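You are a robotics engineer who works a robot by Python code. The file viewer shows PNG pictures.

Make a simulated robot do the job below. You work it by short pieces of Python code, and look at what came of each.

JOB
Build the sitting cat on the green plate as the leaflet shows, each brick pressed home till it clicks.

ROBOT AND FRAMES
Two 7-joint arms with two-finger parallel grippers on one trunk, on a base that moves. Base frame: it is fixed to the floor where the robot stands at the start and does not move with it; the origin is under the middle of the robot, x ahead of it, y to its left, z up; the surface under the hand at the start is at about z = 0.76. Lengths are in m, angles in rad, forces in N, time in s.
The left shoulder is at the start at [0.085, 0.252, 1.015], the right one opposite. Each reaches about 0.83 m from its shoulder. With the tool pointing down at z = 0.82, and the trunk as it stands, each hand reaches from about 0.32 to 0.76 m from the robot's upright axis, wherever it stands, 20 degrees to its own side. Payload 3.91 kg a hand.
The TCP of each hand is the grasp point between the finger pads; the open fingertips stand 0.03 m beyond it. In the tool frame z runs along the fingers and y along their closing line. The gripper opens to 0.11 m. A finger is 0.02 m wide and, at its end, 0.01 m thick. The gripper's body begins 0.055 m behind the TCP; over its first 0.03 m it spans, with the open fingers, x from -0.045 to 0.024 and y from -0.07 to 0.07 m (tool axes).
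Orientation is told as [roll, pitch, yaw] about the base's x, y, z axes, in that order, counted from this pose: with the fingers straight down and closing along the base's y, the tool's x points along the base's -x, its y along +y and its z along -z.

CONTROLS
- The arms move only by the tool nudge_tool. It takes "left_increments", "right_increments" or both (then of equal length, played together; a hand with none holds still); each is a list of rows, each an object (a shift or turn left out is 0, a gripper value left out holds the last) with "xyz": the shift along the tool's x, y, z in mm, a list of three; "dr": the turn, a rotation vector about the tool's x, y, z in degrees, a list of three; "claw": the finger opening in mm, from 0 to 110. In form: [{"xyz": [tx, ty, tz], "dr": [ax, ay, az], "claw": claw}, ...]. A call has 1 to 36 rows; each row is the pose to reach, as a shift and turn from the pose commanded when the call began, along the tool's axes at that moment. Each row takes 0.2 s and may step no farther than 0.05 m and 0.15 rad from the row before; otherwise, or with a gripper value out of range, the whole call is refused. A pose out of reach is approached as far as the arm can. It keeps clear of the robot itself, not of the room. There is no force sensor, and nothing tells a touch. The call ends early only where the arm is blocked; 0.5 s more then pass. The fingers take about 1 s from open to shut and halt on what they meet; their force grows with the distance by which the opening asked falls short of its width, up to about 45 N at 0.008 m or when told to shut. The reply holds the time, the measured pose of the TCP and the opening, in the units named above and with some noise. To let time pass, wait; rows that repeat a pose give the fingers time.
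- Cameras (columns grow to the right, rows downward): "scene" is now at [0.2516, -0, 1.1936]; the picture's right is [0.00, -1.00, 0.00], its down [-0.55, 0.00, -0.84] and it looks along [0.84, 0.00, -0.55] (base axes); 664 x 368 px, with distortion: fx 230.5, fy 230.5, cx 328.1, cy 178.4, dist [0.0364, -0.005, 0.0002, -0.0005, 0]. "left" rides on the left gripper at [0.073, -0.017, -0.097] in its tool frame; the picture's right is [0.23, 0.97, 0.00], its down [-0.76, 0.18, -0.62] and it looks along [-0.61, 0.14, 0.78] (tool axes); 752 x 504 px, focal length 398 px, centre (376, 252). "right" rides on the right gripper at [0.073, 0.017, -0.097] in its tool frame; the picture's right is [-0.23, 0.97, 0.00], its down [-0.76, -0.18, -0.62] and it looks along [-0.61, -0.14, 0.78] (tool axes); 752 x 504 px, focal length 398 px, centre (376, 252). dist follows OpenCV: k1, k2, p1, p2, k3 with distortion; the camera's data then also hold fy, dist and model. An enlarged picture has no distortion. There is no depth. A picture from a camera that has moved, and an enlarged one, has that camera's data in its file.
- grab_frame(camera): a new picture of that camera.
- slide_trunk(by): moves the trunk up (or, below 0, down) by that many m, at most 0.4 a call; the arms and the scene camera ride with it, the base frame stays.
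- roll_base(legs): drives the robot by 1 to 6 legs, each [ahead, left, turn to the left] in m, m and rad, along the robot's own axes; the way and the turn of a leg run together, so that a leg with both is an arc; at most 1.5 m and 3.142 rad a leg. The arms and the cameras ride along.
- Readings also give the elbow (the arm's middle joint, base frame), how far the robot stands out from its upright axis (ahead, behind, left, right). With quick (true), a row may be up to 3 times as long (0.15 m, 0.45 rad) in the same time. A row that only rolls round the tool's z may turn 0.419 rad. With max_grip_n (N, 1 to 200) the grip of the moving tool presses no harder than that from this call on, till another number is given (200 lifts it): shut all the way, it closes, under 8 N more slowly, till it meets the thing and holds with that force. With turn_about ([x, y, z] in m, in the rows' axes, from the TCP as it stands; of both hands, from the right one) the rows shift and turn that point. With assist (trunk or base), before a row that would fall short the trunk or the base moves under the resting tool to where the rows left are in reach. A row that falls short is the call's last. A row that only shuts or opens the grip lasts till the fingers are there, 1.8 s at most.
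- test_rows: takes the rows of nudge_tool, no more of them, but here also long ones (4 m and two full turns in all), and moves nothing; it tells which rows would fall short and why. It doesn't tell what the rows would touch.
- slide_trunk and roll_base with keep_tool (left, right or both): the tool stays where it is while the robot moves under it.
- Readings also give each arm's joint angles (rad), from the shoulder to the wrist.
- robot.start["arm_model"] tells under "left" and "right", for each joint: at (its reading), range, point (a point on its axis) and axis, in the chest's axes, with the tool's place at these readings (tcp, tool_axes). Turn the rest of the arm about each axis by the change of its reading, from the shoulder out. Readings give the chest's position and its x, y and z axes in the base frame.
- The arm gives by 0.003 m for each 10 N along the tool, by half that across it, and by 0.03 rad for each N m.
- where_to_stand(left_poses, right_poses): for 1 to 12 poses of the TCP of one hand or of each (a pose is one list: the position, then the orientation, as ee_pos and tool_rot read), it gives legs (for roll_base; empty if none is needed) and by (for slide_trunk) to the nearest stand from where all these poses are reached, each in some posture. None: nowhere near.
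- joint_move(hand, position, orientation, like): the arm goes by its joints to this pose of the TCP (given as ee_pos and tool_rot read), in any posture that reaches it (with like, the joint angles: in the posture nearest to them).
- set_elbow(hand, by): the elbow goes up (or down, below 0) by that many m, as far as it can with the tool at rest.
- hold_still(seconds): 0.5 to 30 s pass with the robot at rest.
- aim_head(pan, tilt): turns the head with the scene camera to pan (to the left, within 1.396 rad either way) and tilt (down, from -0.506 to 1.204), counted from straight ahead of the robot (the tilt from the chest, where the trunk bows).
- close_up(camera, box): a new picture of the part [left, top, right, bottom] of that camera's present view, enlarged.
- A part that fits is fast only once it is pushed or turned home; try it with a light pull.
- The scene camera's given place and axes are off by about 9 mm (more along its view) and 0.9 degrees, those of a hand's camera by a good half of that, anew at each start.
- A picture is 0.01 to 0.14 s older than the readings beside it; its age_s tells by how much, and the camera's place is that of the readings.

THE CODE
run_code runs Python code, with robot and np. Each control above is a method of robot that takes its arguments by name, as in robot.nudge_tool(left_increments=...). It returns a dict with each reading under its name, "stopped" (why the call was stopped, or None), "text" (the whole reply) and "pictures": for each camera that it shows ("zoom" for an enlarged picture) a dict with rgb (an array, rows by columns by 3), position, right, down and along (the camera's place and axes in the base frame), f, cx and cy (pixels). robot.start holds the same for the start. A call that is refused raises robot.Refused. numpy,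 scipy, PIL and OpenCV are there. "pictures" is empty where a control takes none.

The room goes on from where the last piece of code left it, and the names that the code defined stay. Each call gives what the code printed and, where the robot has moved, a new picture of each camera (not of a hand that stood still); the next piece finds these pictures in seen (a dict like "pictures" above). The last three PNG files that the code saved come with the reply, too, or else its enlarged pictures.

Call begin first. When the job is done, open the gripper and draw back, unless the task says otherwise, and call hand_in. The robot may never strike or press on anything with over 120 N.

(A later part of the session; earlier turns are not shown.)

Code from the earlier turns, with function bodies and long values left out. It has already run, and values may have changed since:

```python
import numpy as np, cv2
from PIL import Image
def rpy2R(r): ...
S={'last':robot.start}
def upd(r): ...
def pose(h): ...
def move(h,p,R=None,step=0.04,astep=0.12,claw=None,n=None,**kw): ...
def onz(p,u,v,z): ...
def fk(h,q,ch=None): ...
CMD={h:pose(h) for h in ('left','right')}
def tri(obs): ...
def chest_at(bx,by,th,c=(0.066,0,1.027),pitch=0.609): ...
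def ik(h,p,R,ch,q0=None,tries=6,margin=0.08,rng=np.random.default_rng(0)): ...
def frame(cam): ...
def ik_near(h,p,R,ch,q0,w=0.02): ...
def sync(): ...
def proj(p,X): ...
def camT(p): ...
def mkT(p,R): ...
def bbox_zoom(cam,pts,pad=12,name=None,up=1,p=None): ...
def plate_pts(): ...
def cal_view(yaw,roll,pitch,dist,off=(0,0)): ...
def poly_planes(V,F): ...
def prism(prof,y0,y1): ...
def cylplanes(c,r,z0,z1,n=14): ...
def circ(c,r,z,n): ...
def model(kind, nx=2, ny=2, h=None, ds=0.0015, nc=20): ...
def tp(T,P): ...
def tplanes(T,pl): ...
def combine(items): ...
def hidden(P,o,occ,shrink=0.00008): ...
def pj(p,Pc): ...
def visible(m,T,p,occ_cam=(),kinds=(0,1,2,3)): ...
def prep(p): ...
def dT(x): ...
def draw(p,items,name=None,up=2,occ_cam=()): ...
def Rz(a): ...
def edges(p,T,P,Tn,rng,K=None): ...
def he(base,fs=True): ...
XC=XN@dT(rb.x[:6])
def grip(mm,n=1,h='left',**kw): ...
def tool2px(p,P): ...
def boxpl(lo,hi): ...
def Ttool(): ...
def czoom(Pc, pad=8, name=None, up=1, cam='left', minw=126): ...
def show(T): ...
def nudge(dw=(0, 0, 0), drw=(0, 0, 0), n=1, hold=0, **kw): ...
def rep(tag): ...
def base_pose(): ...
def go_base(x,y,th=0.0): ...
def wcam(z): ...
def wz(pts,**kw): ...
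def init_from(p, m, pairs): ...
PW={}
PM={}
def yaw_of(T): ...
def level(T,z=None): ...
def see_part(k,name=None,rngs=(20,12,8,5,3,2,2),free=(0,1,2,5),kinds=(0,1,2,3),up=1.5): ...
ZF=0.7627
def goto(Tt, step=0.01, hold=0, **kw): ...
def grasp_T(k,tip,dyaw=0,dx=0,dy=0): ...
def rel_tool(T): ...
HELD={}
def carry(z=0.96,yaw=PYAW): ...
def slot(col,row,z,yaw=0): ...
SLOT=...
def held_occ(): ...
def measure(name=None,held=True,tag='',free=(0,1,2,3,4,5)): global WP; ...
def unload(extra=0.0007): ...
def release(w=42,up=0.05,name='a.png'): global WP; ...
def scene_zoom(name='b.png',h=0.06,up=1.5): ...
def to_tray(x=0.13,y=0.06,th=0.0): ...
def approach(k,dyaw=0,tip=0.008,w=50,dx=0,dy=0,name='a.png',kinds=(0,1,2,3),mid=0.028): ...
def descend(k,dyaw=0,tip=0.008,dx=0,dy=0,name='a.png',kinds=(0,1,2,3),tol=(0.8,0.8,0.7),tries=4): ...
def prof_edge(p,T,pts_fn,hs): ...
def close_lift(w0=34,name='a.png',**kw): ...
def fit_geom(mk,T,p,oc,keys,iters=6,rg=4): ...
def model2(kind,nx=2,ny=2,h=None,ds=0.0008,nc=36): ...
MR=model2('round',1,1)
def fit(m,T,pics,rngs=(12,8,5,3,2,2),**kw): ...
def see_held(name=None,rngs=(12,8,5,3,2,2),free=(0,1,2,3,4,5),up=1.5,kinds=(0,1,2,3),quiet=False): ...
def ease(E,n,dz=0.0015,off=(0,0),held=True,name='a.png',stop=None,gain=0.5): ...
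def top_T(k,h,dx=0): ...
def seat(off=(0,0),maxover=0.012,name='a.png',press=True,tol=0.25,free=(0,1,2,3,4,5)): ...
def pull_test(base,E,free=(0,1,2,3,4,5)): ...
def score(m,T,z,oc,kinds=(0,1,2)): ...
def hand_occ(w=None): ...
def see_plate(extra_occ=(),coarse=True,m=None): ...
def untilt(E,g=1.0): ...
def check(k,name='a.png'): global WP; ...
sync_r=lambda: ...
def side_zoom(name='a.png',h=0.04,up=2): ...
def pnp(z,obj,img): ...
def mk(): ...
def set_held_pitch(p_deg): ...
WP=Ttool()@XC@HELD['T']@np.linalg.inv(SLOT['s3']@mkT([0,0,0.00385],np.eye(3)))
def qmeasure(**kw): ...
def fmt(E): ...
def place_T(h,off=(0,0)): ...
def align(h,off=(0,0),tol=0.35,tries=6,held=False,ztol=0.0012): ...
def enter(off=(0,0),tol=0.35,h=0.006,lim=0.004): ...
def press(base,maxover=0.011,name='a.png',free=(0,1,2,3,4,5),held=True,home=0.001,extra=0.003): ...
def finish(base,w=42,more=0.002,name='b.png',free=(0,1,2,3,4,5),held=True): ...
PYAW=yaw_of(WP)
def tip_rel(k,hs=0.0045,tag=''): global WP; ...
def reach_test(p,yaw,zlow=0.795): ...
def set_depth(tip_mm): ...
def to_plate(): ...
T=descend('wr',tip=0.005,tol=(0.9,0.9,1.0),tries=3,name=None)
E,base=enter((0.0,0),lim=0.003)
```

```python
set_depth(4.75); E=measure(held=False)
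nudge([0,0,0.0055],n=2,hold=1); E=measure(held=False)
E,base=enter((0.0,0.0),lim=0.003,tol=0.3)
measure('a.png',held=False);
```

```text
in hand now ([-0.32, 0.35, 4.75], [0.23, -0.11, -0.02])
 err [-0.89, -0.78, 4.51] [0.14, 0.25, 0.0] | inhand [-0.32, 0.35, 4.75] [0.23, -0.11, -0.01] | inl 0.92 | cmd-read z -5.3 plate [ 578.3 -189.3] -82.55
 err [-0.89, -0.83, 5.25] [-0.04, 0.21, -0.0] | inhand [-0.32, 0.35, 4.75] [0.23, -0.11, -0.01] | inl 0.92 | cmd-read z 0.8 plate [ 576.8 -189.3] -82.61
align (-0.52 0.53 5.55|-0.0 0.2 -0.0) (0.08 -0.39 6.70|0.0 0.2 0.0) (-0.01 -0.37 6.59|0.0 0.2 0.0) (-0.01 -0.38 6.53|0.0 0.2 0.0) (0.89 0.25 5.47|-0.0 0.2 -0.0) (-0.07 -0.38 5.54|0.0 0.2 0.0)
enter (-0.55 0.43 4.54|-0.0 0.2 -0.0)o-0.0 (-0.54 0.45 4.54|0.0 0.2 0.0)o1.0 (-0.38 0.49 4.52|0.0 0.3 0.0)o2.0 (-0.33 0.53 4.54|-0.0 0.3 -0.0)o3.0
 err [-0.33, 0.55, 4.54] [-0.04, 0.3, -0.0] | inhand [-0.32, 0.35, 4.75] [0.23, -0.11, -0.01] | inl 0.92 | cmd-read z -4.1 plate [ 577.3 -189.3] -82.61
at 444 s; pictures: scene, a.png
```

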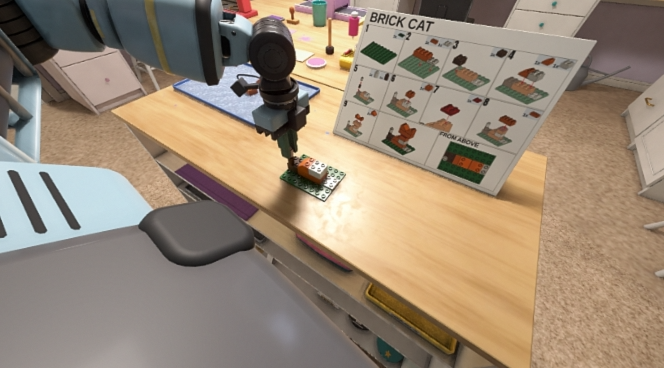

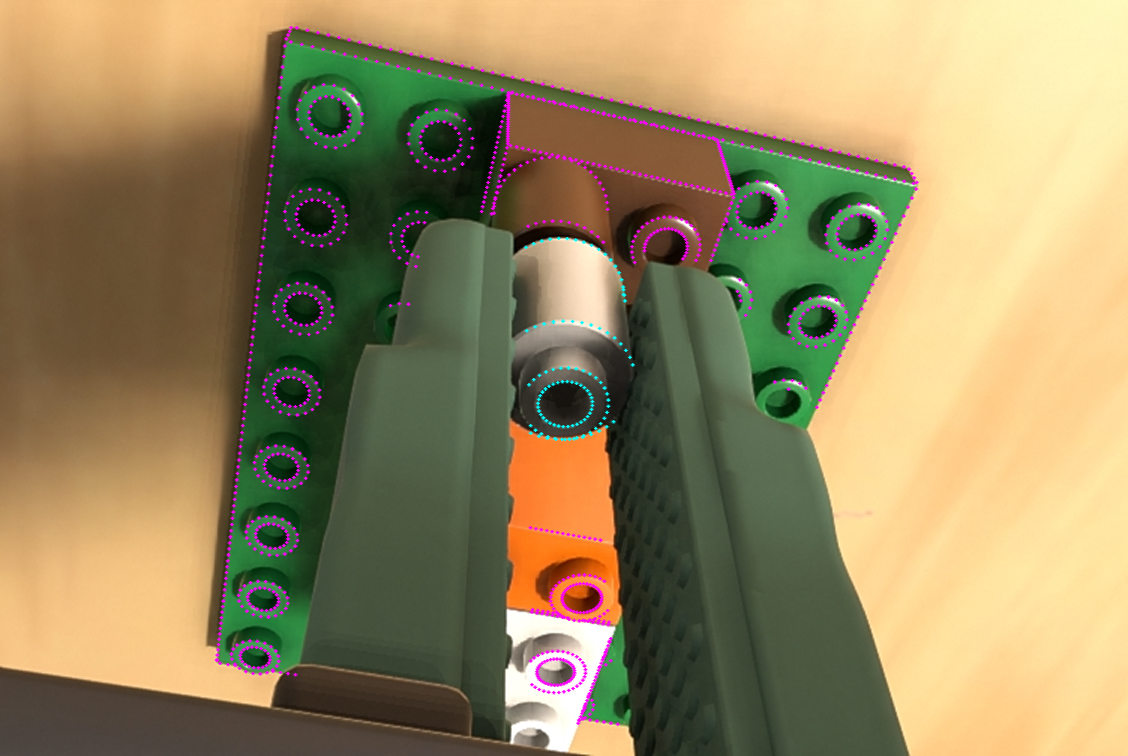

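```python
def slide_in(base,off=(0,0),n=8,over=0.001,g=0.7):
    log=[]; E=qmeasure(held=False)
    for i in range(n):
        c=-g*(WP@SLOT[HELD['k']])[:3,:3]@np.array([E[0,3]-off[0],E[1,3]-off[1],0])
        nudge([c[0],c[1],base+0.0045-over-CMD['left'][0][2]],hold=1); E=qmeasure(held=False); log.append(fmt(E))
        if E[2,3]<0.0042: break
    print('slide',' '.join(log)); return E
E=slide_in(base,(0.00015,0),over=0.0013)
if E[2,3]<0.0042: E=press(base,maxover=0.006,held=False,home=0.0009,extra=0.004)
else: measure('a.png',held=False)
```

```text
slide (0.10 -0.04 3.47|-0.0 0.2 -0.0)
press (0.08 -0.07 3.45|0.1 0.2 0.0)o1.8 (0.09 -0.07 2.95|0.1 0.3 0.0)o2.7 (0.05 -0.09 0.31|0.1 0.2 0.0)o1.6
end err [-0.03, -0.15, 0.21] [0.28, -0.09, -0.0] | inhand [-0.32, 0.35, 4.75] [0.23, -0.11, -0.16] | inl 0.92 | cmd-read z -6.6 plate [ 577.5 -190.6] -82.46
at 447 s; pictures: scene, left, a.png
```

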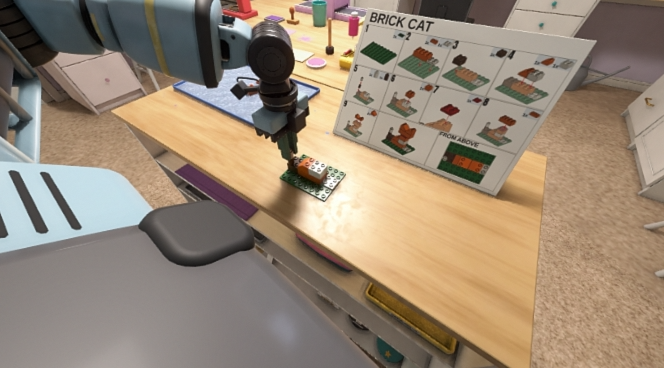

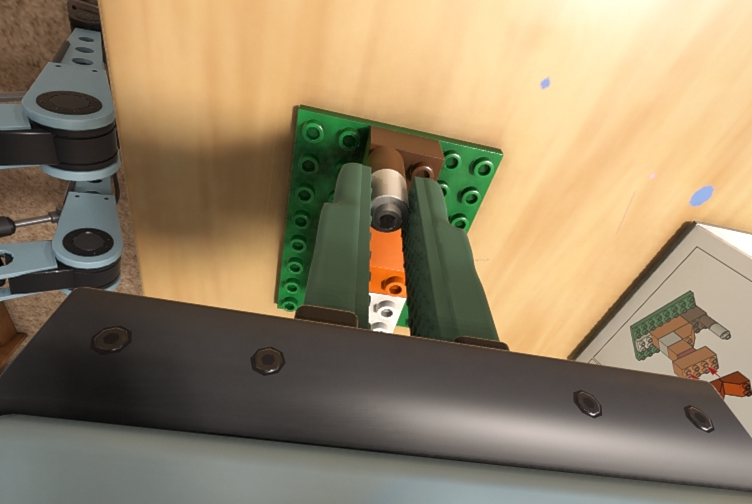

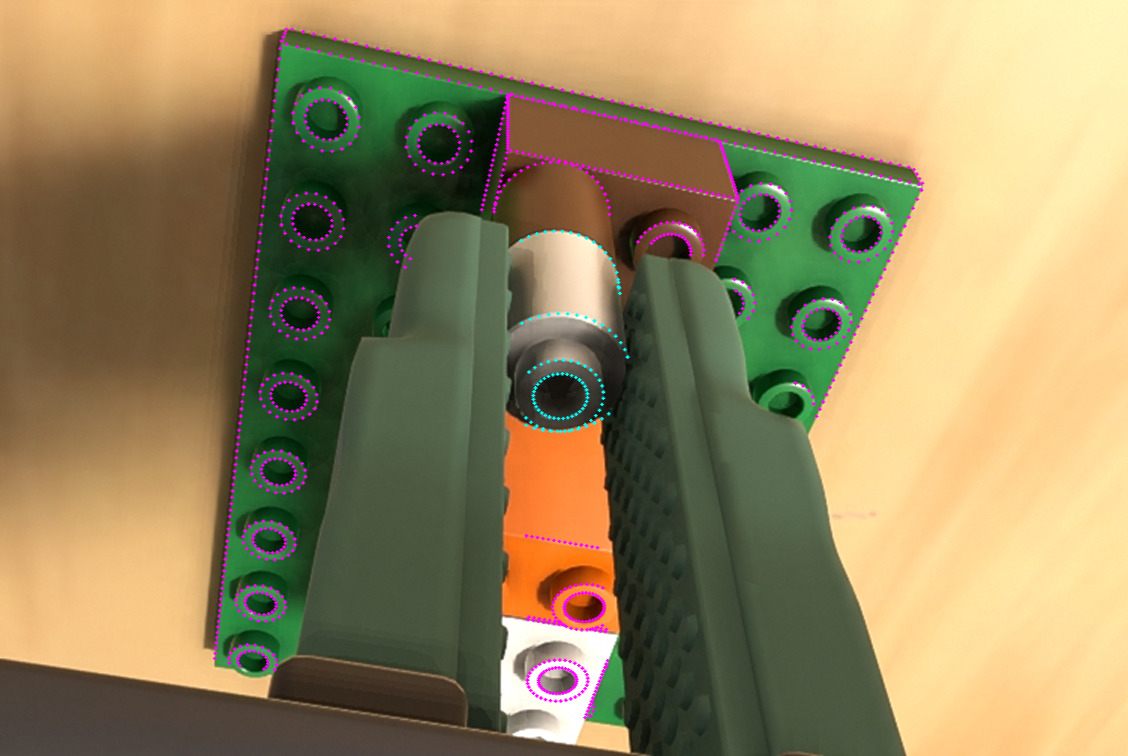

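```python
E=finish(base,w=27,more=0.0015,held=False,name=None)
scene_zoom('b.png',h=0.08)
to_tray(0.13,-0.06)
PW['o22']=PW['o22']@mkT([0,0,0],Rz(-np.pi/2)); print(show(PW['o22']))
T=approach('o22',w=45,mid=0.03)
```

```text
firm err [-0.01, -0.19, 0.17] [0.34, -0.08, -0.0] | inhand [-0.32, 0.35, 4.75] [0.23, -0.11, -0.13] | inl 0.92 | cmd-read z -8.1 plate [ 577.5 -190.7] -82.48
unloaded err [-0.04, -0.08, 0.34] [-0.01, -0.03, 0.0] | inhand [-0.32, 0.35, 4.75] [0.23, -0.11, -0.18] | inl 0.91 | cmd-read z -1.6 plate [ 575.3 -189.6] -82.44
grip 0.0275
check wr ([-0.34, -0.21, 1.07], [0.0, 0.0, -0.0]) {'n': 163, 'of': 173, 'med': 0.42, 'inl': 0.82} plate ([576.31, -189.73, 759.93], [-0.1, 0.07, -82.42]) 0.93
left at [ 0.5628 -0.1333  0.9304] rpy [0.002, -0.002, -1.442] err mm [-0.1  1.9  0.4] grip 0.0275
left at [ 0.5587 -0.2057  0.9578] rpy [0.003, 0.003, -1.484] err mm [-2.1  1.  -2.2] grip 0.0275
base [0.1241, -0.0522, 0.002] hand [0.5774, 0.2597, 0.9579] [0.001, -0.002, -1.481] t 457.6
([730.4, 233.77, 762.7], [0.0, 0.0, -99.33])
left at [0.7298 0.234  0.9215] rpy [-0.002, 0.002, -1.735] err mm [-0.6  0.2  1.5] grip 0.0452
o22 ([729.4, 232.62, 762.7], [0.0, 0.0, -99.44]) {'n': 153, 'of': 592, 'med': 0.72, 'inl': 0.18}
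o22 ([729.29, 233.44, 764.7], [0.0, 0.0, -99.65]) {'n': 203, 'of': 591, 'med': 0.42, 'inl': 0.32}
([-0.23, 0.98, 28.8], [0.34, -0.34, 0.3])
at 462 s; pictures: scene, right, left, b.png, a.png
```

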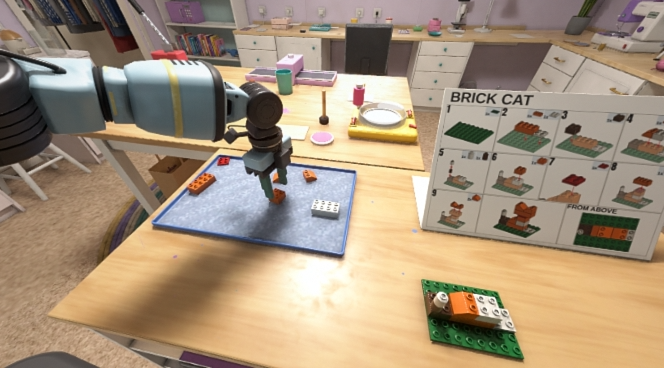

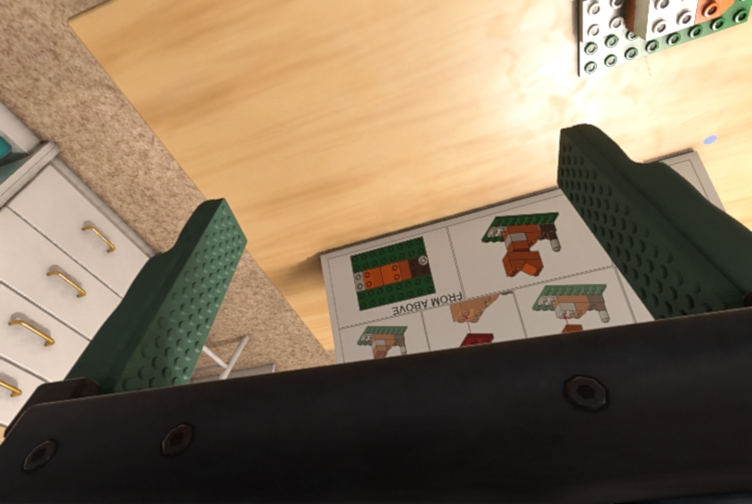

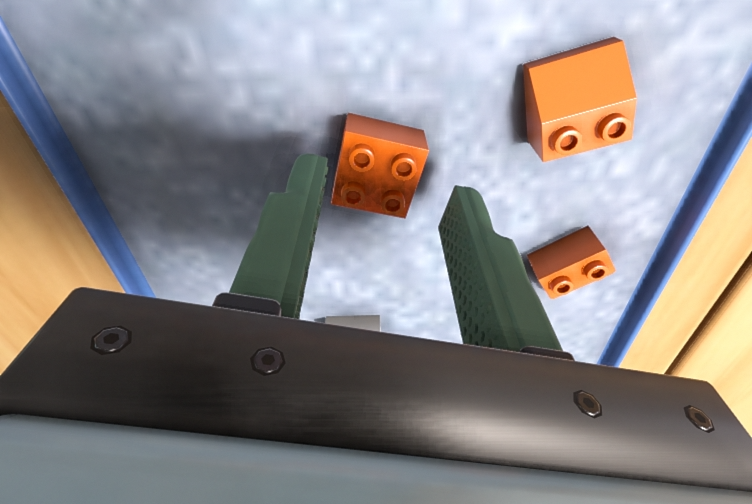

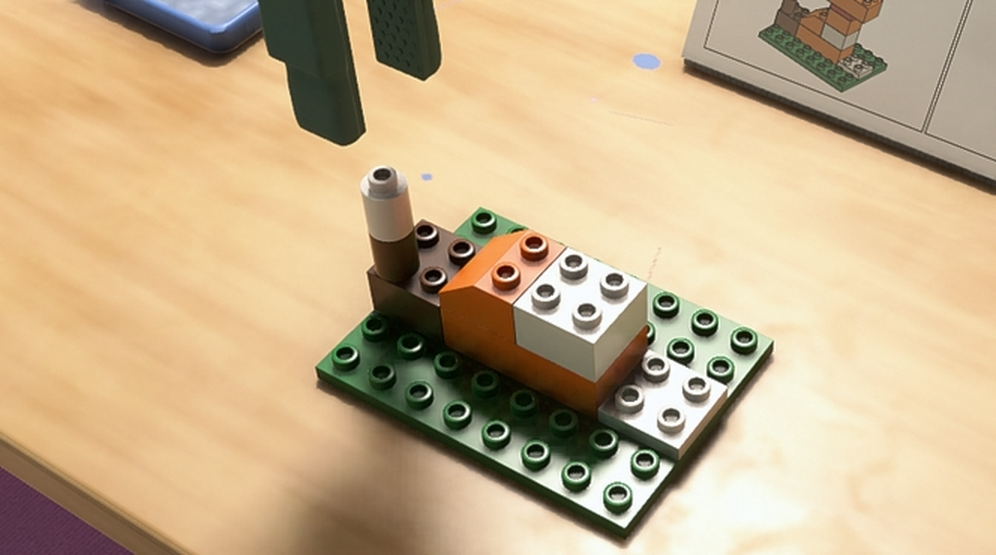

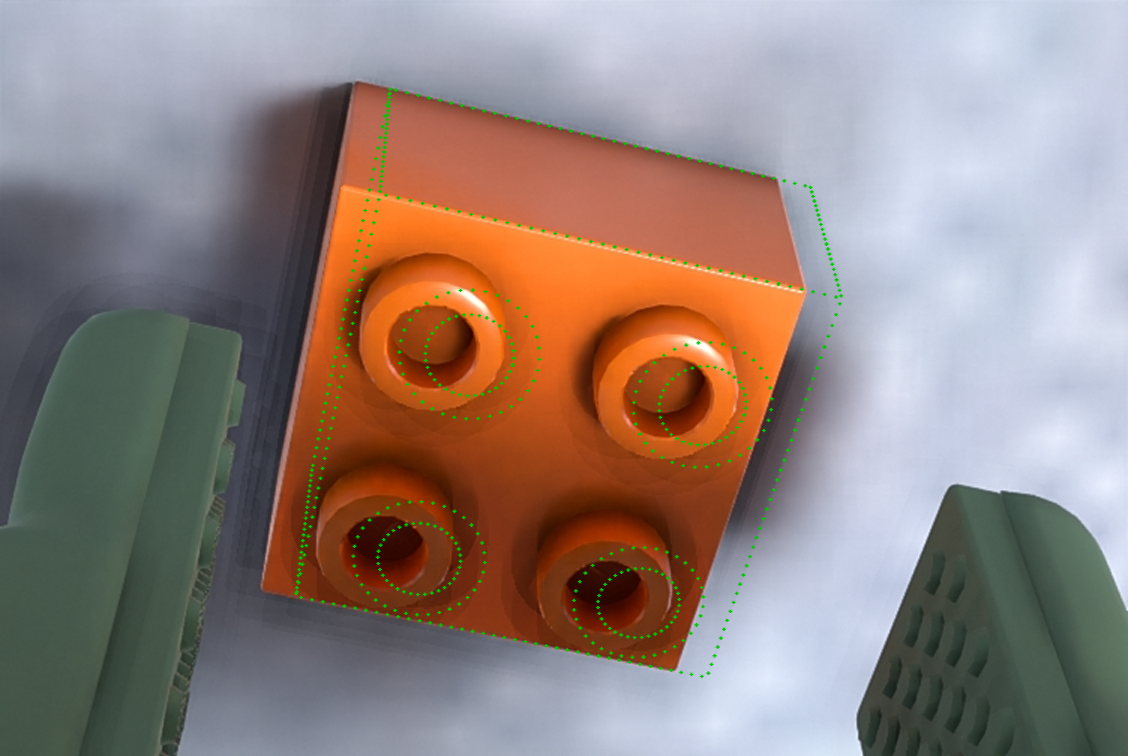

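```python
def see_part(k,name=None,rngs=(20,12,8,5,3,2,2),free=(0,1,2,5),kinds=(0,1,2,3),up=1.5):
    m=PM[k]; TC=Ttool()@XC; T0=np.linalg.inv(TC)@PW[k]; oc=hand_occ()
    z=czoom(tp(T0,m['P']),pad=16)
    if m is MR: free=tuple(f for f in free if f!=5)
    P,Tn,K=visible(m,T0,z,oc,kinds); mm=dict(P=P[::2],T=Tn[::2],K=K[::2],occ=[])
    C=[]
    for dx in (0,-.003,.003):
        for dy in (0,-.003,.003):
            T,_,_=fit(mm,T0@mkT([dx,dy,0],np.eye(3)),[z],rngs=(16,9,5),free=[f for f in free if f!=2]); T,_,_=fit(mm,T,[z],rngs=(5,3),free=free)
            C.append((score(mm,T,z,(),kinds),T))
            if C[-1][0]>0.55: break
        if C[-1][0]>0.55: break
    s,T=max(C,key=lambda a:a[0])
    T,info,D=fit(m,T,[z],rngs=(4,3,2,2),free=free,kinds=kinds,occ_cam=oc)
    PW[k]=level(TC@T); print(k,show(PW[k]),info,round(s,2)); S['kinfo']=info
    if name: draw(z,[(m,T,(0,200,0))],name,up=up,occ_cam=oc)
    return T,z
T,z=see_part('o22'); print(rel_tool(T))
goto(grasp_T('o22',0.027),hold=1); T,z=see_part('o22','a.png'); print(rel_tool(T))
```

```text
o22 ([726.77, 234.01, 764.96], [0.0, 0.0, -99.63]) {'n': 572, 'of': 591, 'med': 0.34, 'inl': 0.86} 0.77
([-0.09, 3.56, 28.54], [0.34, -0.34, 0.28])
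o22 ([728.38, 234.06, 764.08], [0.0, 0.0, -99.63]) {'n': 572, 'of': 591, 'med': 0.27, 'inl': 0.89} 0.79
([0.91, -0.84, 26.52], [-0.23, -0.06, 0.28])
at 463 s; pictures: scene, left, a.png
```

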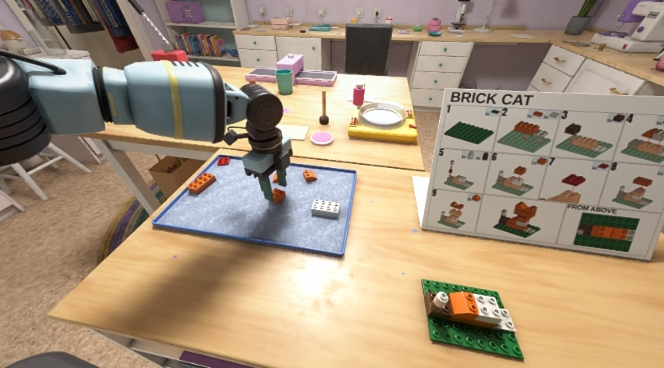

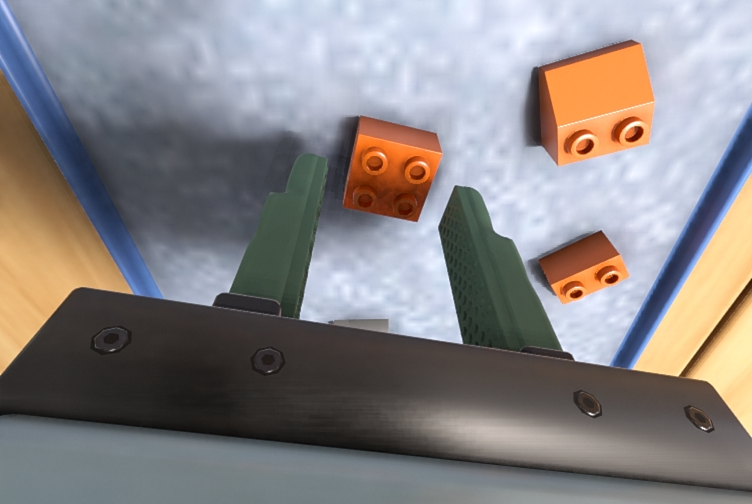

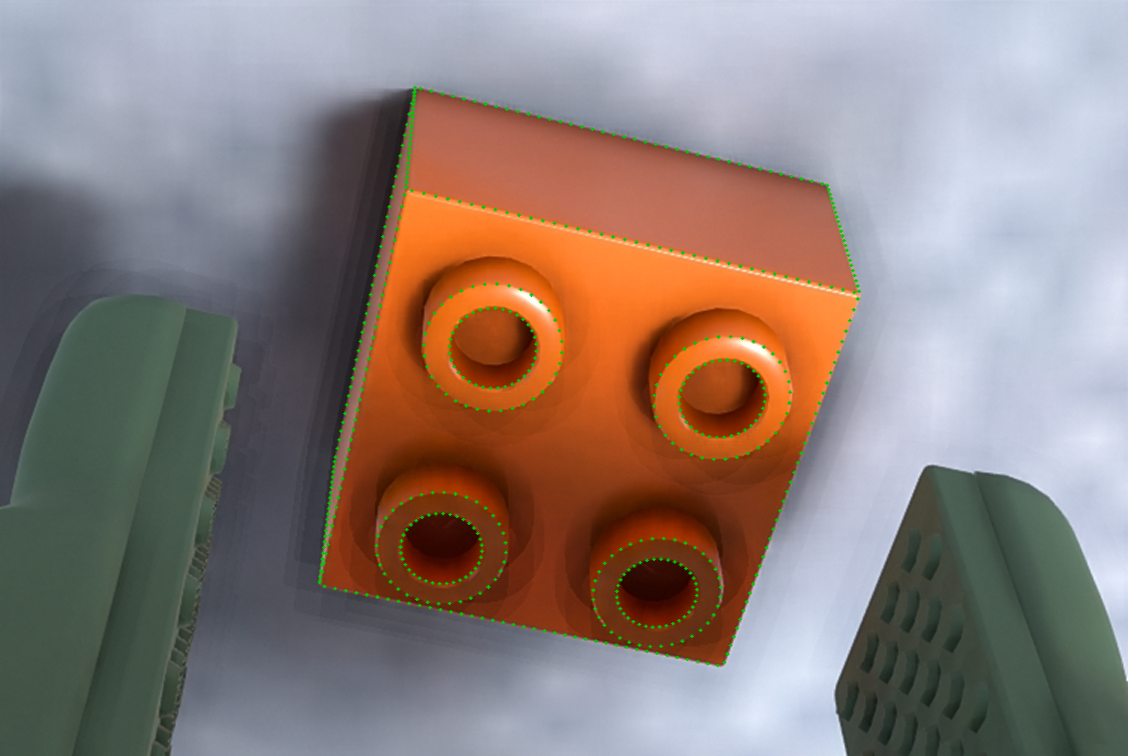

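```python
T=descend('o22',tip=0.005,tol=(1.2,1.2,1.2),tries=2,name=None)
close_lift(name=None); assert HELD['info']['inl']>0.6
to_plate()
goto(place_T(0.04),step=0.03,hold=1); E=measure(); assert S['pinfo']['inl']>0.7
E=align(0.014,tol=0.9,tries=2)
def do_seat(off=(0,0),**kw):
    E,base=enter(off,lim=0.003)
    if E[2,3]>=0.0042: E=slide_in(base,off,over=0.0013)
    if E[2,3]<0.0042: E=press(base,**kw)
    else: measure('a.png',held=False)
    return E,base
E,base=do_seat((0.0001,0))
```

```text
o22 ([727.18, 233.81, 764.27], [0.0, 0.0, -99.66]) {'n': 570, 'of': 591, 'med': 0.31, 'inl': 0.83} 0.76
([0.43, -0.11, 9.33], [0.11, 0.17, -0.21])
o22 ([727.86, 233.22, 764.68], [0.0, 0.0, -99.66]) {'n': 570, 'of': 591, 'med': 0.28, 'inl': 0.84} 0.77
([0.45, -0.09, 5.42], [0.11, 0.17, -0.2])
grip 0.0345
grip 0.0303
held o22 ([0.49, 0.38, 4.99], [0.25, 0.13, -0.13]) {'n': 451, 'of': 477, 'med': 0.29, 'inl': 0.79}
held o22 ([0.47, 0.36, 5.04], [0.25, 0.2, -0.15]) {'n': 461, 'of': 477, 'med': 0.29, 'inl': 0.82}
width 0.0303
left at [0.7271 0.233  0.9302] rpy [-0.001, -0.002, -1.741] err mm [ 0.7 -2.6  0.2] grip 0.0303
left at [0.5745 0.2557 0.9607] rpy [-0.001, -0.003, -1.443] err mm [ 0.6 -2.1  0.7] grip 0.0303
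base [0.1147, -0.5202, 0.009] hand [0.5622, -0.208, 0.9616] [0.004, -0.002, -1.438] t 475.1
 err [-1.07, -0.24, 40.6] [0.12, -0.38, -0.01] | inhand [0.51, 0.42, 5.0] [0.09, 0.24, -0.12] | inl 0.89 | cmd-read z -0.8 plate [ 577.3 -189.3] -82.37
align (1.65 0.39 13.90|0.0 -0.4 0.0) (0.86 -0.21 13.89|0.1 -0.4 -0.0)
align (-0.30 0.29 5.86|0.1 -0.4 0.0) (-0.29 0.18 5.83|0.1 -0.4 0.0) (-0.27 0.17 5.91|0.1 -0.4 -0.0) (-0.25 0.17 5.92|0.1 -0.4 -0.0) (-0.28 0.17 5.91|0.1 -0.4 -0.0) (-0.29 0.17 5.91|0.1 -0.4 -0.0)
enter (0.44 0.65 4.58|-0.0 -0.3 0.0)o-0.3 (0.89 -0.15 4.72|0.1 -0.4 0.0)o0.8 (0.94 -0.06 4.31|0.1 -0.4 0.0)o1.4 (0.13 -0.06 3.38|0.1 -0.0 -0.1)o1.5
press (0.20 -0.06 3.17|0.0 -0.0 -0.1)o2.8 (0.21 -0.05 2.81|0.1 0.0 -0.1)o3.9 (-0.13 -0.14 1.79|0.0 0.3 -0.2)o4.4 (0.19 -0.03 0.04|0.1 0.0 -0.1)o4.1
end err [0.19, -0.04, 0.02] [0.13, 0.01, -0.12] | inhand [0.51, 0.39, 5.02] [0.11, 0.27, -0.1] | inl 0.89 | cmd-read z -6.8 plate [ 575.6 -189.7] -82.4
at 488 s; pictures: scene, right, left, a.png
```

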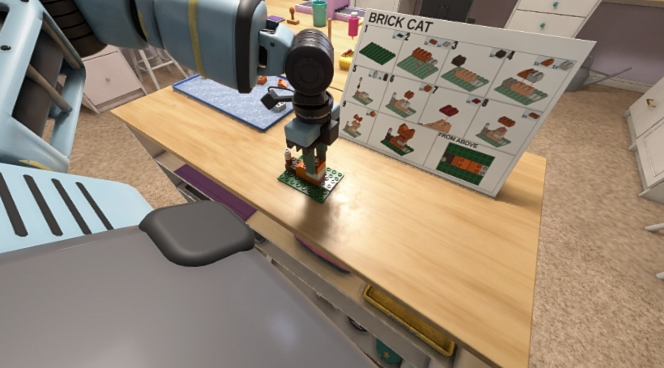

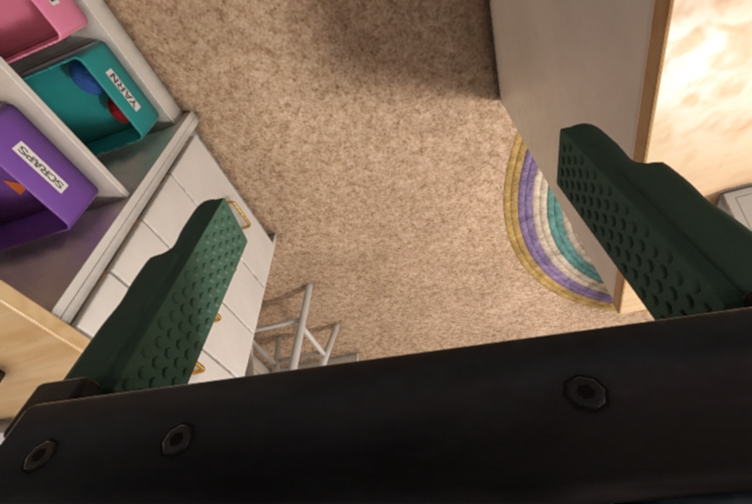

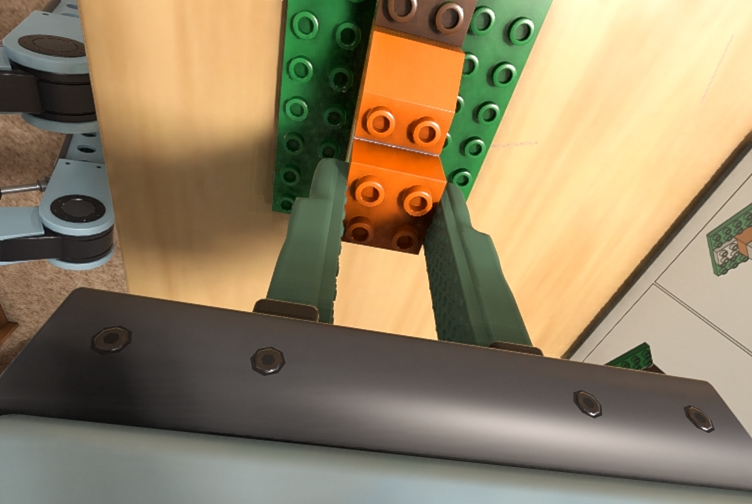

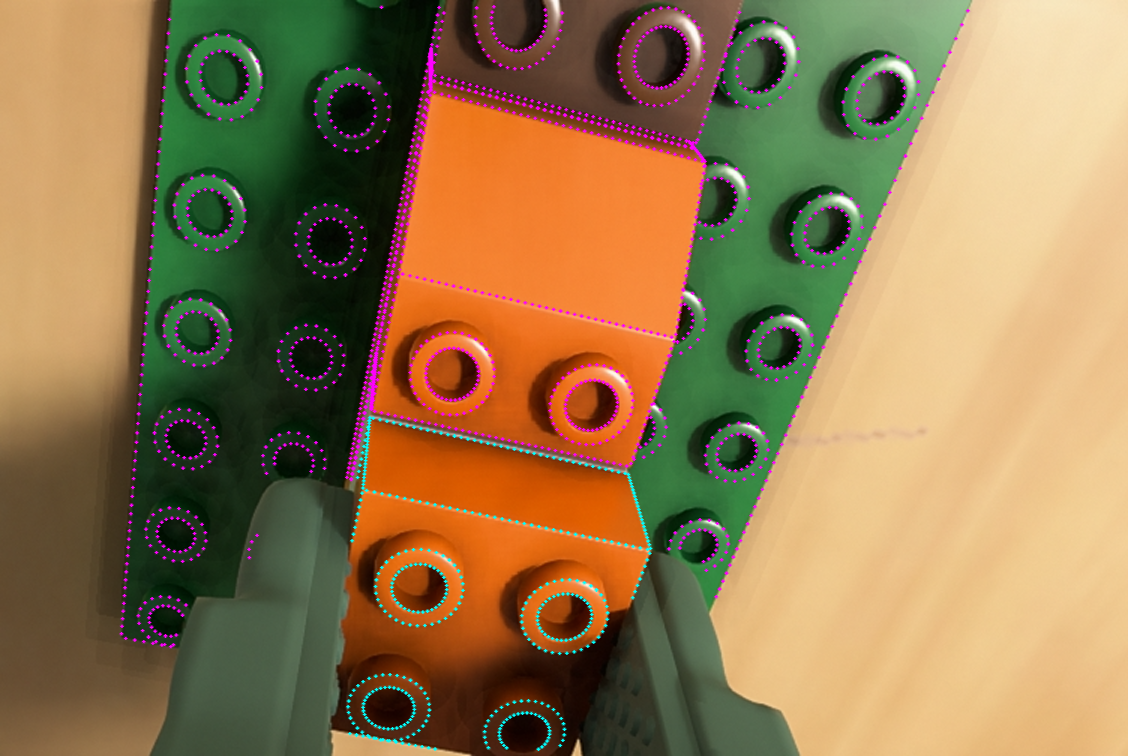

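```python
E=finish(base,more=0.0035,name=None)
carry(); go_base(0.125,0.12,0.0); go_base(0.115,0.13,-0.25); upd(robot.aim_head(pan=0.5,tilt=0.7))
PW['red']=mkT([0.8205,0.4615,ZF+0.001],Rz(np.radians(29)))
ok=reach_test([0.8205,0.4615],np.radians(29)); reach_test([0.8205,0.4615],np.radians(-61))
if ok:
    move('left',[0.815,0.458,0.92],rpy2R([0,0,np.radians(29)]),claw=80)
    move('left',[0.815,0.458,0.86]); upd(robot.hold_still(seconds=0.5))
    T,z=see_part('red',None)
    zr=wz(tp(PW['red'],np.array([[x,y,0] for x in (-.05,.05) for y in (-.05,.05)])))
    im=cv2.resize(zr['rgb'],None,fx=2,fy=2,interpolation=cv2.INTER_CUBIC)
    for dy,col in ((0,(255,0,255)),(np.pi/2,(0,160,0))):
        for s in (-1,1):
            q=tp(PW['red']@mkT([0,0,0],Rz(dy)),np.array([[-.01,s*.019,0],[.01,s*.019,0],[.01,s*.029,0],[-.01,s*.029,0]]))
            cv2.polylines(im,[(proj(zr,q)*2).astype(np.int32)],True,col,2)
    Image.fromarray(im).save('a.png')
```

```text
firm err [0.19, -0.05, 0.02] [0.17, 0.0, -0.12] | inhand [0.51, 0.39, 5.02] [0.11, 0.28, -0.1] | inl 0.89 | cmd-read z -10.3 plate [ 575.5 -189.7] -82.4
unloaded err [0.17, -0.04, 0.04] [0.12, -0.02, -0.13] | inhand [0.51, 0.39, 5.03] [0.11, 0.28, -0.1] | inl 0.89 | cmd-read z -0.5 plate [ 575.7 -189.9] -82.28
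grip 0.0422
check o22 ([0.19, -0.08, 0.06], [0.15, -0.02, -0.1]) {'n': 581, 'of': 592, 'med': 0.35, 'inl': 0.9} plate ([576.32, -190.4, 759.45], [-0.08, 0.02, -82.3]) 0.9
left at [ 0.5772 -0.2058  0.9306] rpy [0.003, 0.005, -1.44] err mm [-3.4 -0.4  0.6] grip 0.0422
left at [ 0.5604 -0.209   0.962 ] rpy [-0.006, 0.0, -1.489] err mm [-3.2 -0.2  2. ] grip 0.0422
base [0.1232, 0.1181, 0.004] hand [0.5698, 0.4279, 0.9602] [-0.005, -0.001, -1.483] t 500.2
base [0.1156, 0.1266, -0.253] hand [0.6286, 0.3142, 0.9597] [-0.003, 0.001, -1.745] t 501.6
every row is in reach
every row is in reach
left at [0.8152 0.458  0.9208] rpy [0.001, -0.001, 0.505] err mm [0.2 0.  0.8] grip 0.0805
left at [0.8147 0.459  0.8594] rpy [0.0, -0.001, 0.507] err mm [-0.3  1.  -0.6] grip 0.0805
red ([823.91, 461.57, 763.15], [0.0, 0.0, 29.2]) {'n': 480, 'of': 547, 'med': 0.38, 'inl': 0.67} 0.56
at 508 s; pictures: scene, right, left, a.png
```

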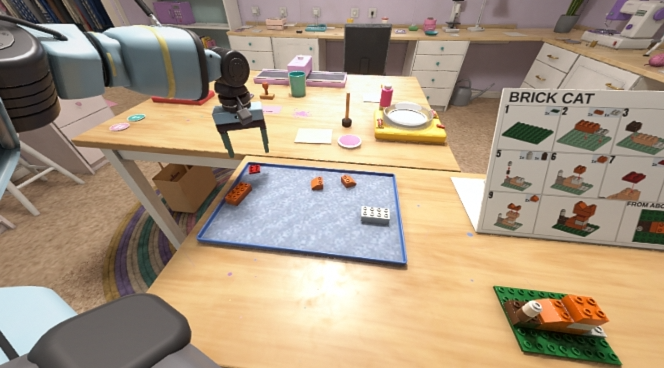

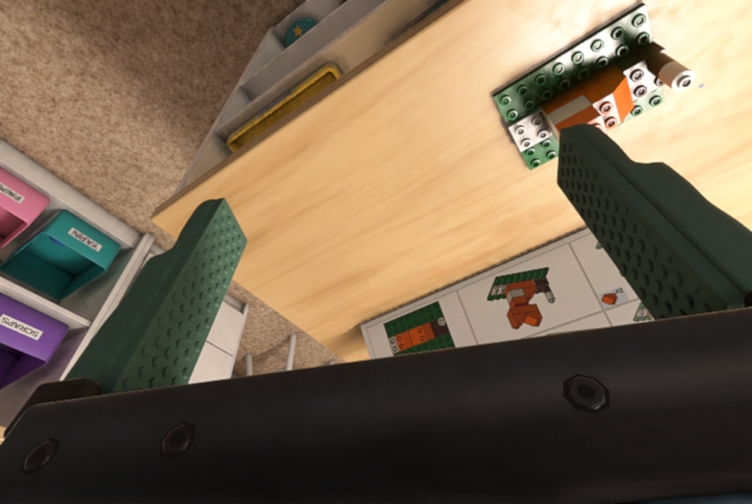

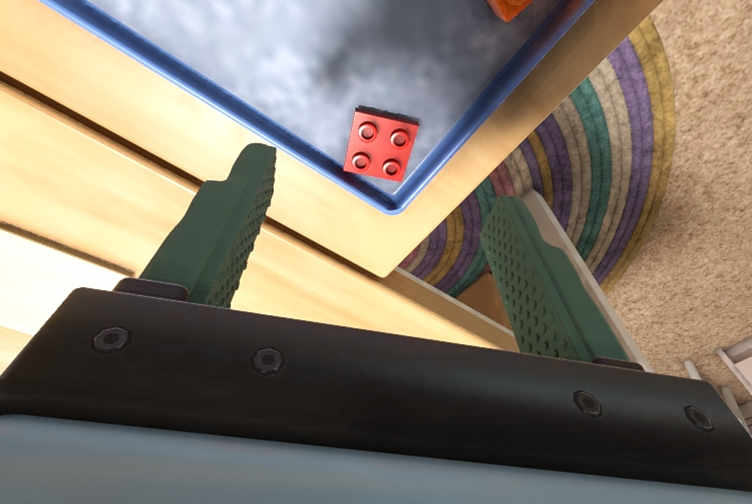

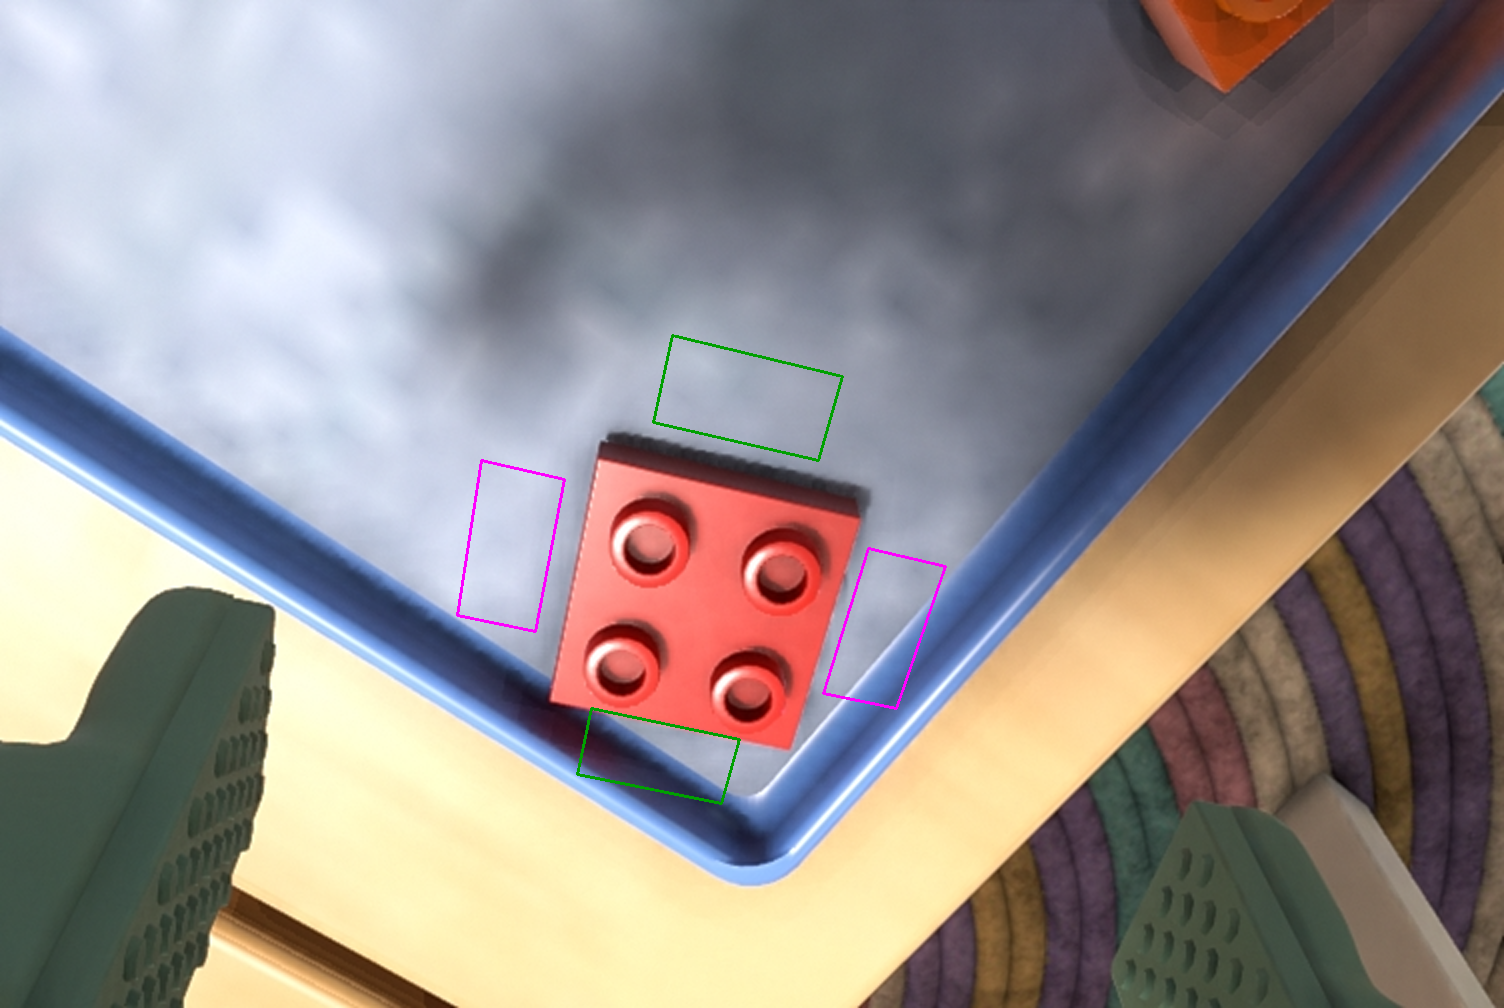

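```python
Pi=np.linalg.inv(PW['red'])
L=tp(Pi,np.array([onz(zr,u/2,v/2,PW['red'][2,3]) for u,v in ((1140,352),(1000,520),(775,785),(0,325),(440,608),(735,795))])); print(np.round(L*1000,1))
a,b=L[0,:2],L[2,:2]; n=np.array([-(b-a)[1],(b-a)[0]]); n/=np.linalg.norm(n); n*=np.sign(n@(-a))
for dx in (-0.014,-0.016,-0.018):
    for w in (0.036,0.038):
        print(dx,w,'clear mm',round(1000*n@(np.array([dx+0.01,w/2+0.0095])-a),1))
print(np.round(tp(Pi,PW['o24a'][None,:3,3])*1000))
```

```text
[[-39.2  42.4   0. ]
 [-17.   33.5   0. ]
 [ 24.6  16.4   0. ]
 [-13.  -84.2   0. ]
 [  9.5 -31.3   0. ]
 [ 27.4  11.5   0. ]]
-0.014 0.036 clear mm 0.5
-0.014 0.038 clear mm -0.4
-0.016 0.036 clear mm 1.3
-0.016 0.038 clear mm 0.3
-0.018 0.036 clear mm 2.0
-0.018 0.038 clear mm 1.1
[[-101.   43.   -0.]]
at 508 s; pictures: none, as the robot has not moved
```

```python
grip(36,4)
kw=dict(dx=-0.0185,dy=-0.0005)
for tip in (0.04,0.02,0.014):
    goto(grasp_T('red',tip,**kw),step=0.012,hold=1); T,z=see_part('red'); print(rel_tool(T))
for tip in (0.0125,0.009,0.006,0.003):
    goto(grasp_T('red',tip,**kw),step=0.004,hold=1); T,z=see_part('red','a.png'); e=rel_tool(T); print(e)
    if tip<0.01 and (abs(e[0][1]+0.5)>1.6 or e[0][2]>tip*1000+2): break
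```

```text
grip 0.0358
red ([823.69, 463.4, 764.21], [0.0, 0.0, 29.17]) {'n': 477, 'of': 547, 'med': 0.24, 'inl': 0.67} 0.65
([-19.8, -1.43, 40.59], [0.0, -0.06, -0.12])
red ([824.06, 462.75, 763.94], [0.0, 0.0, 29.17]) {'n': 484, 'of': 530, 'med': 0.21, 'inl': 0.75} 0.66
([-17.77, -0.1, 20.46], [-0.0, -0.06, -0.12])
red ([824.32, 461.08, 763.21], [0.0, 0.0, 29.02]) {'n': 480, 'of': 546, 'med': 0.24, 'inl': 0.8} 0.69
([-17.87, -1.05, 13.59], [0.06, 0.06, 0.43])
red ([824.05, 462.51, 763.42], [0.0, 0.0, 29.21]) {'n': 485, 'of': 530, 'med': 0.21, 'inl': 0.77} 0.71
([-17.74, -0.06, 12.68], [-0.06, -0.06, -0.1])
red ([822.88, 462.82, 763.36], [0.0, 0.0, 29.23]) {'n': 454, 'of': 503, 'med': 0.21, 'inl': 0.78} 0.71
([-18.69, 0.35, 9.44], [-0.06, -0.06, -0.12])
red ([823.61, 463.41, 763.08], [0.0, 0.0, 29.21]) {'n': 491, 'of': 540, 'med': 0.26, 'inl': 0.78} 0.68
([-19.05, -1.05, 6.52], [-0.06, 0.0, -0.1])
red ([824.01, 462.64, 763.58], [0.0, 0.0, 29.2]) {'n': 488, 'of': 538, 'med': 0.27, 'inl': 0.8} 0.7
([-19.19, -1.12, 2.22], [-0.06, -0.0, -0.09])
at 514 s; pictures: scene, left, a.png
```

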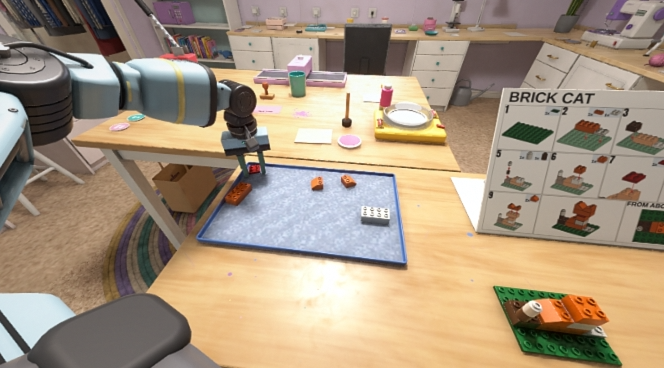

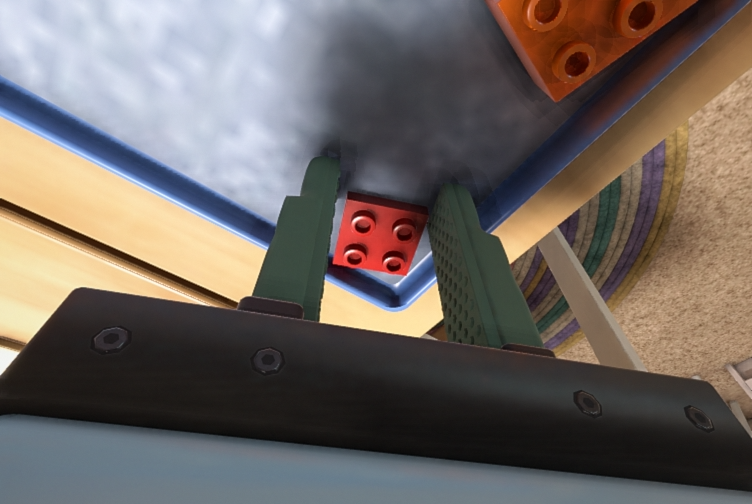

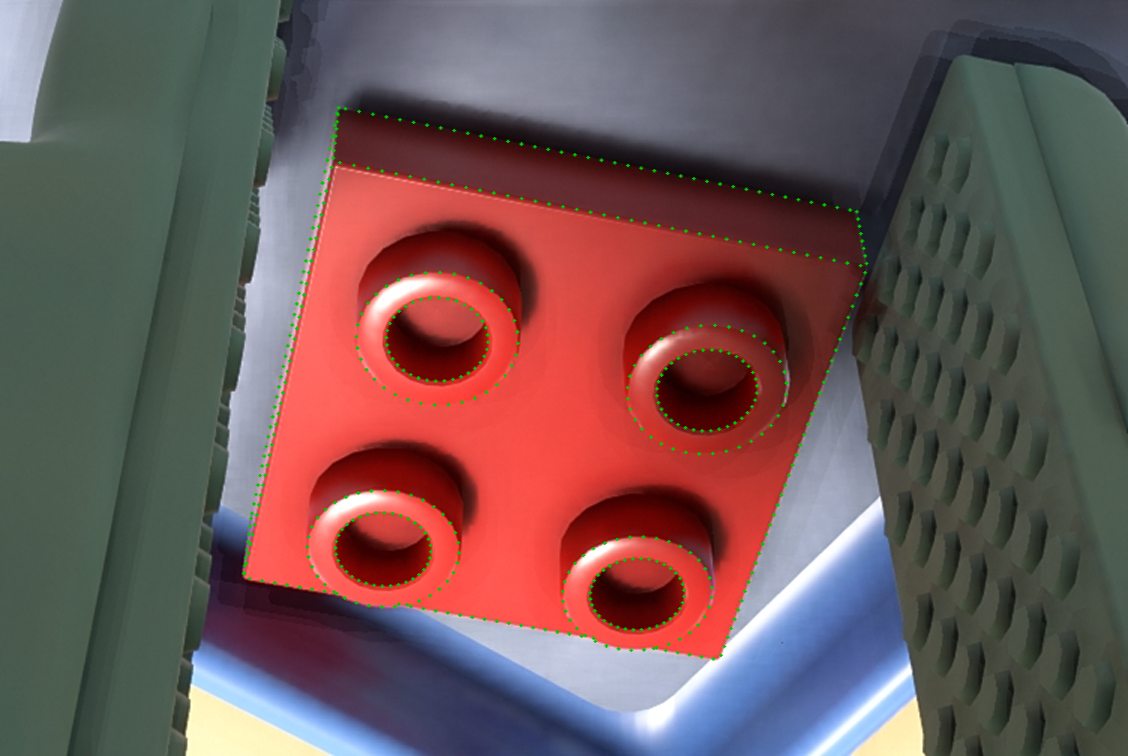

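```python
HELD.update(k='red',T=T)
grip(0,1,max_grip_n=15); see_held(rngs=(20,12,8,5,3,2,2))
Rr=PW['red'][:3,:3]
nudge(Rr@[-0.02,0,0.001],n=4,hold=1); see_held()
nudge(Rr@[-0.012,-0.03,0.0],n=6,hold=1); see_held()
nudge([0,0,-0.001],hold=1)
PW['red']=level(Ttool()@XC@HELD['T']); print(show(PW['red']))
grip(44,4,max_grip_n=200)
T,z=see_part('red','a.png'); print(rel_tool(T))
```

```text
grip 0.0312
held red ([-19.15, 0.48, 1.99], [0.24, 0.55, -1.29]) {'n': 385, 'of': 414, 'med': 0.36, 'inl': 0.76}
held red ([-19.1, 0.5, 1.94], [0.23, 0.55, -1.28]) {'n': 369, 'of': 414, 'med': 0.31, 'inl': 0.75}
held red ([-19.14, 0.49, 1.94], [0.25, 0.51, -1.29]) {'n': 375, 'of': 414, 'med': 0.34, 'inl': 0.74}
([811.41, 421.45, 763.72], [0.0, 0.0, 30.68])
grip 0.0441
red ([811.44, 421.53, 763.57], [0.0, 0.0, 30.71]) {'n': 486, 'of': 538, 'med': 0.23, 'inl': 0.74} 0.68
([-19.3, 0.49, 2.03], [0.17, 0.34, -1.32])
at 520 s; pictures: scene, left, a.png
```

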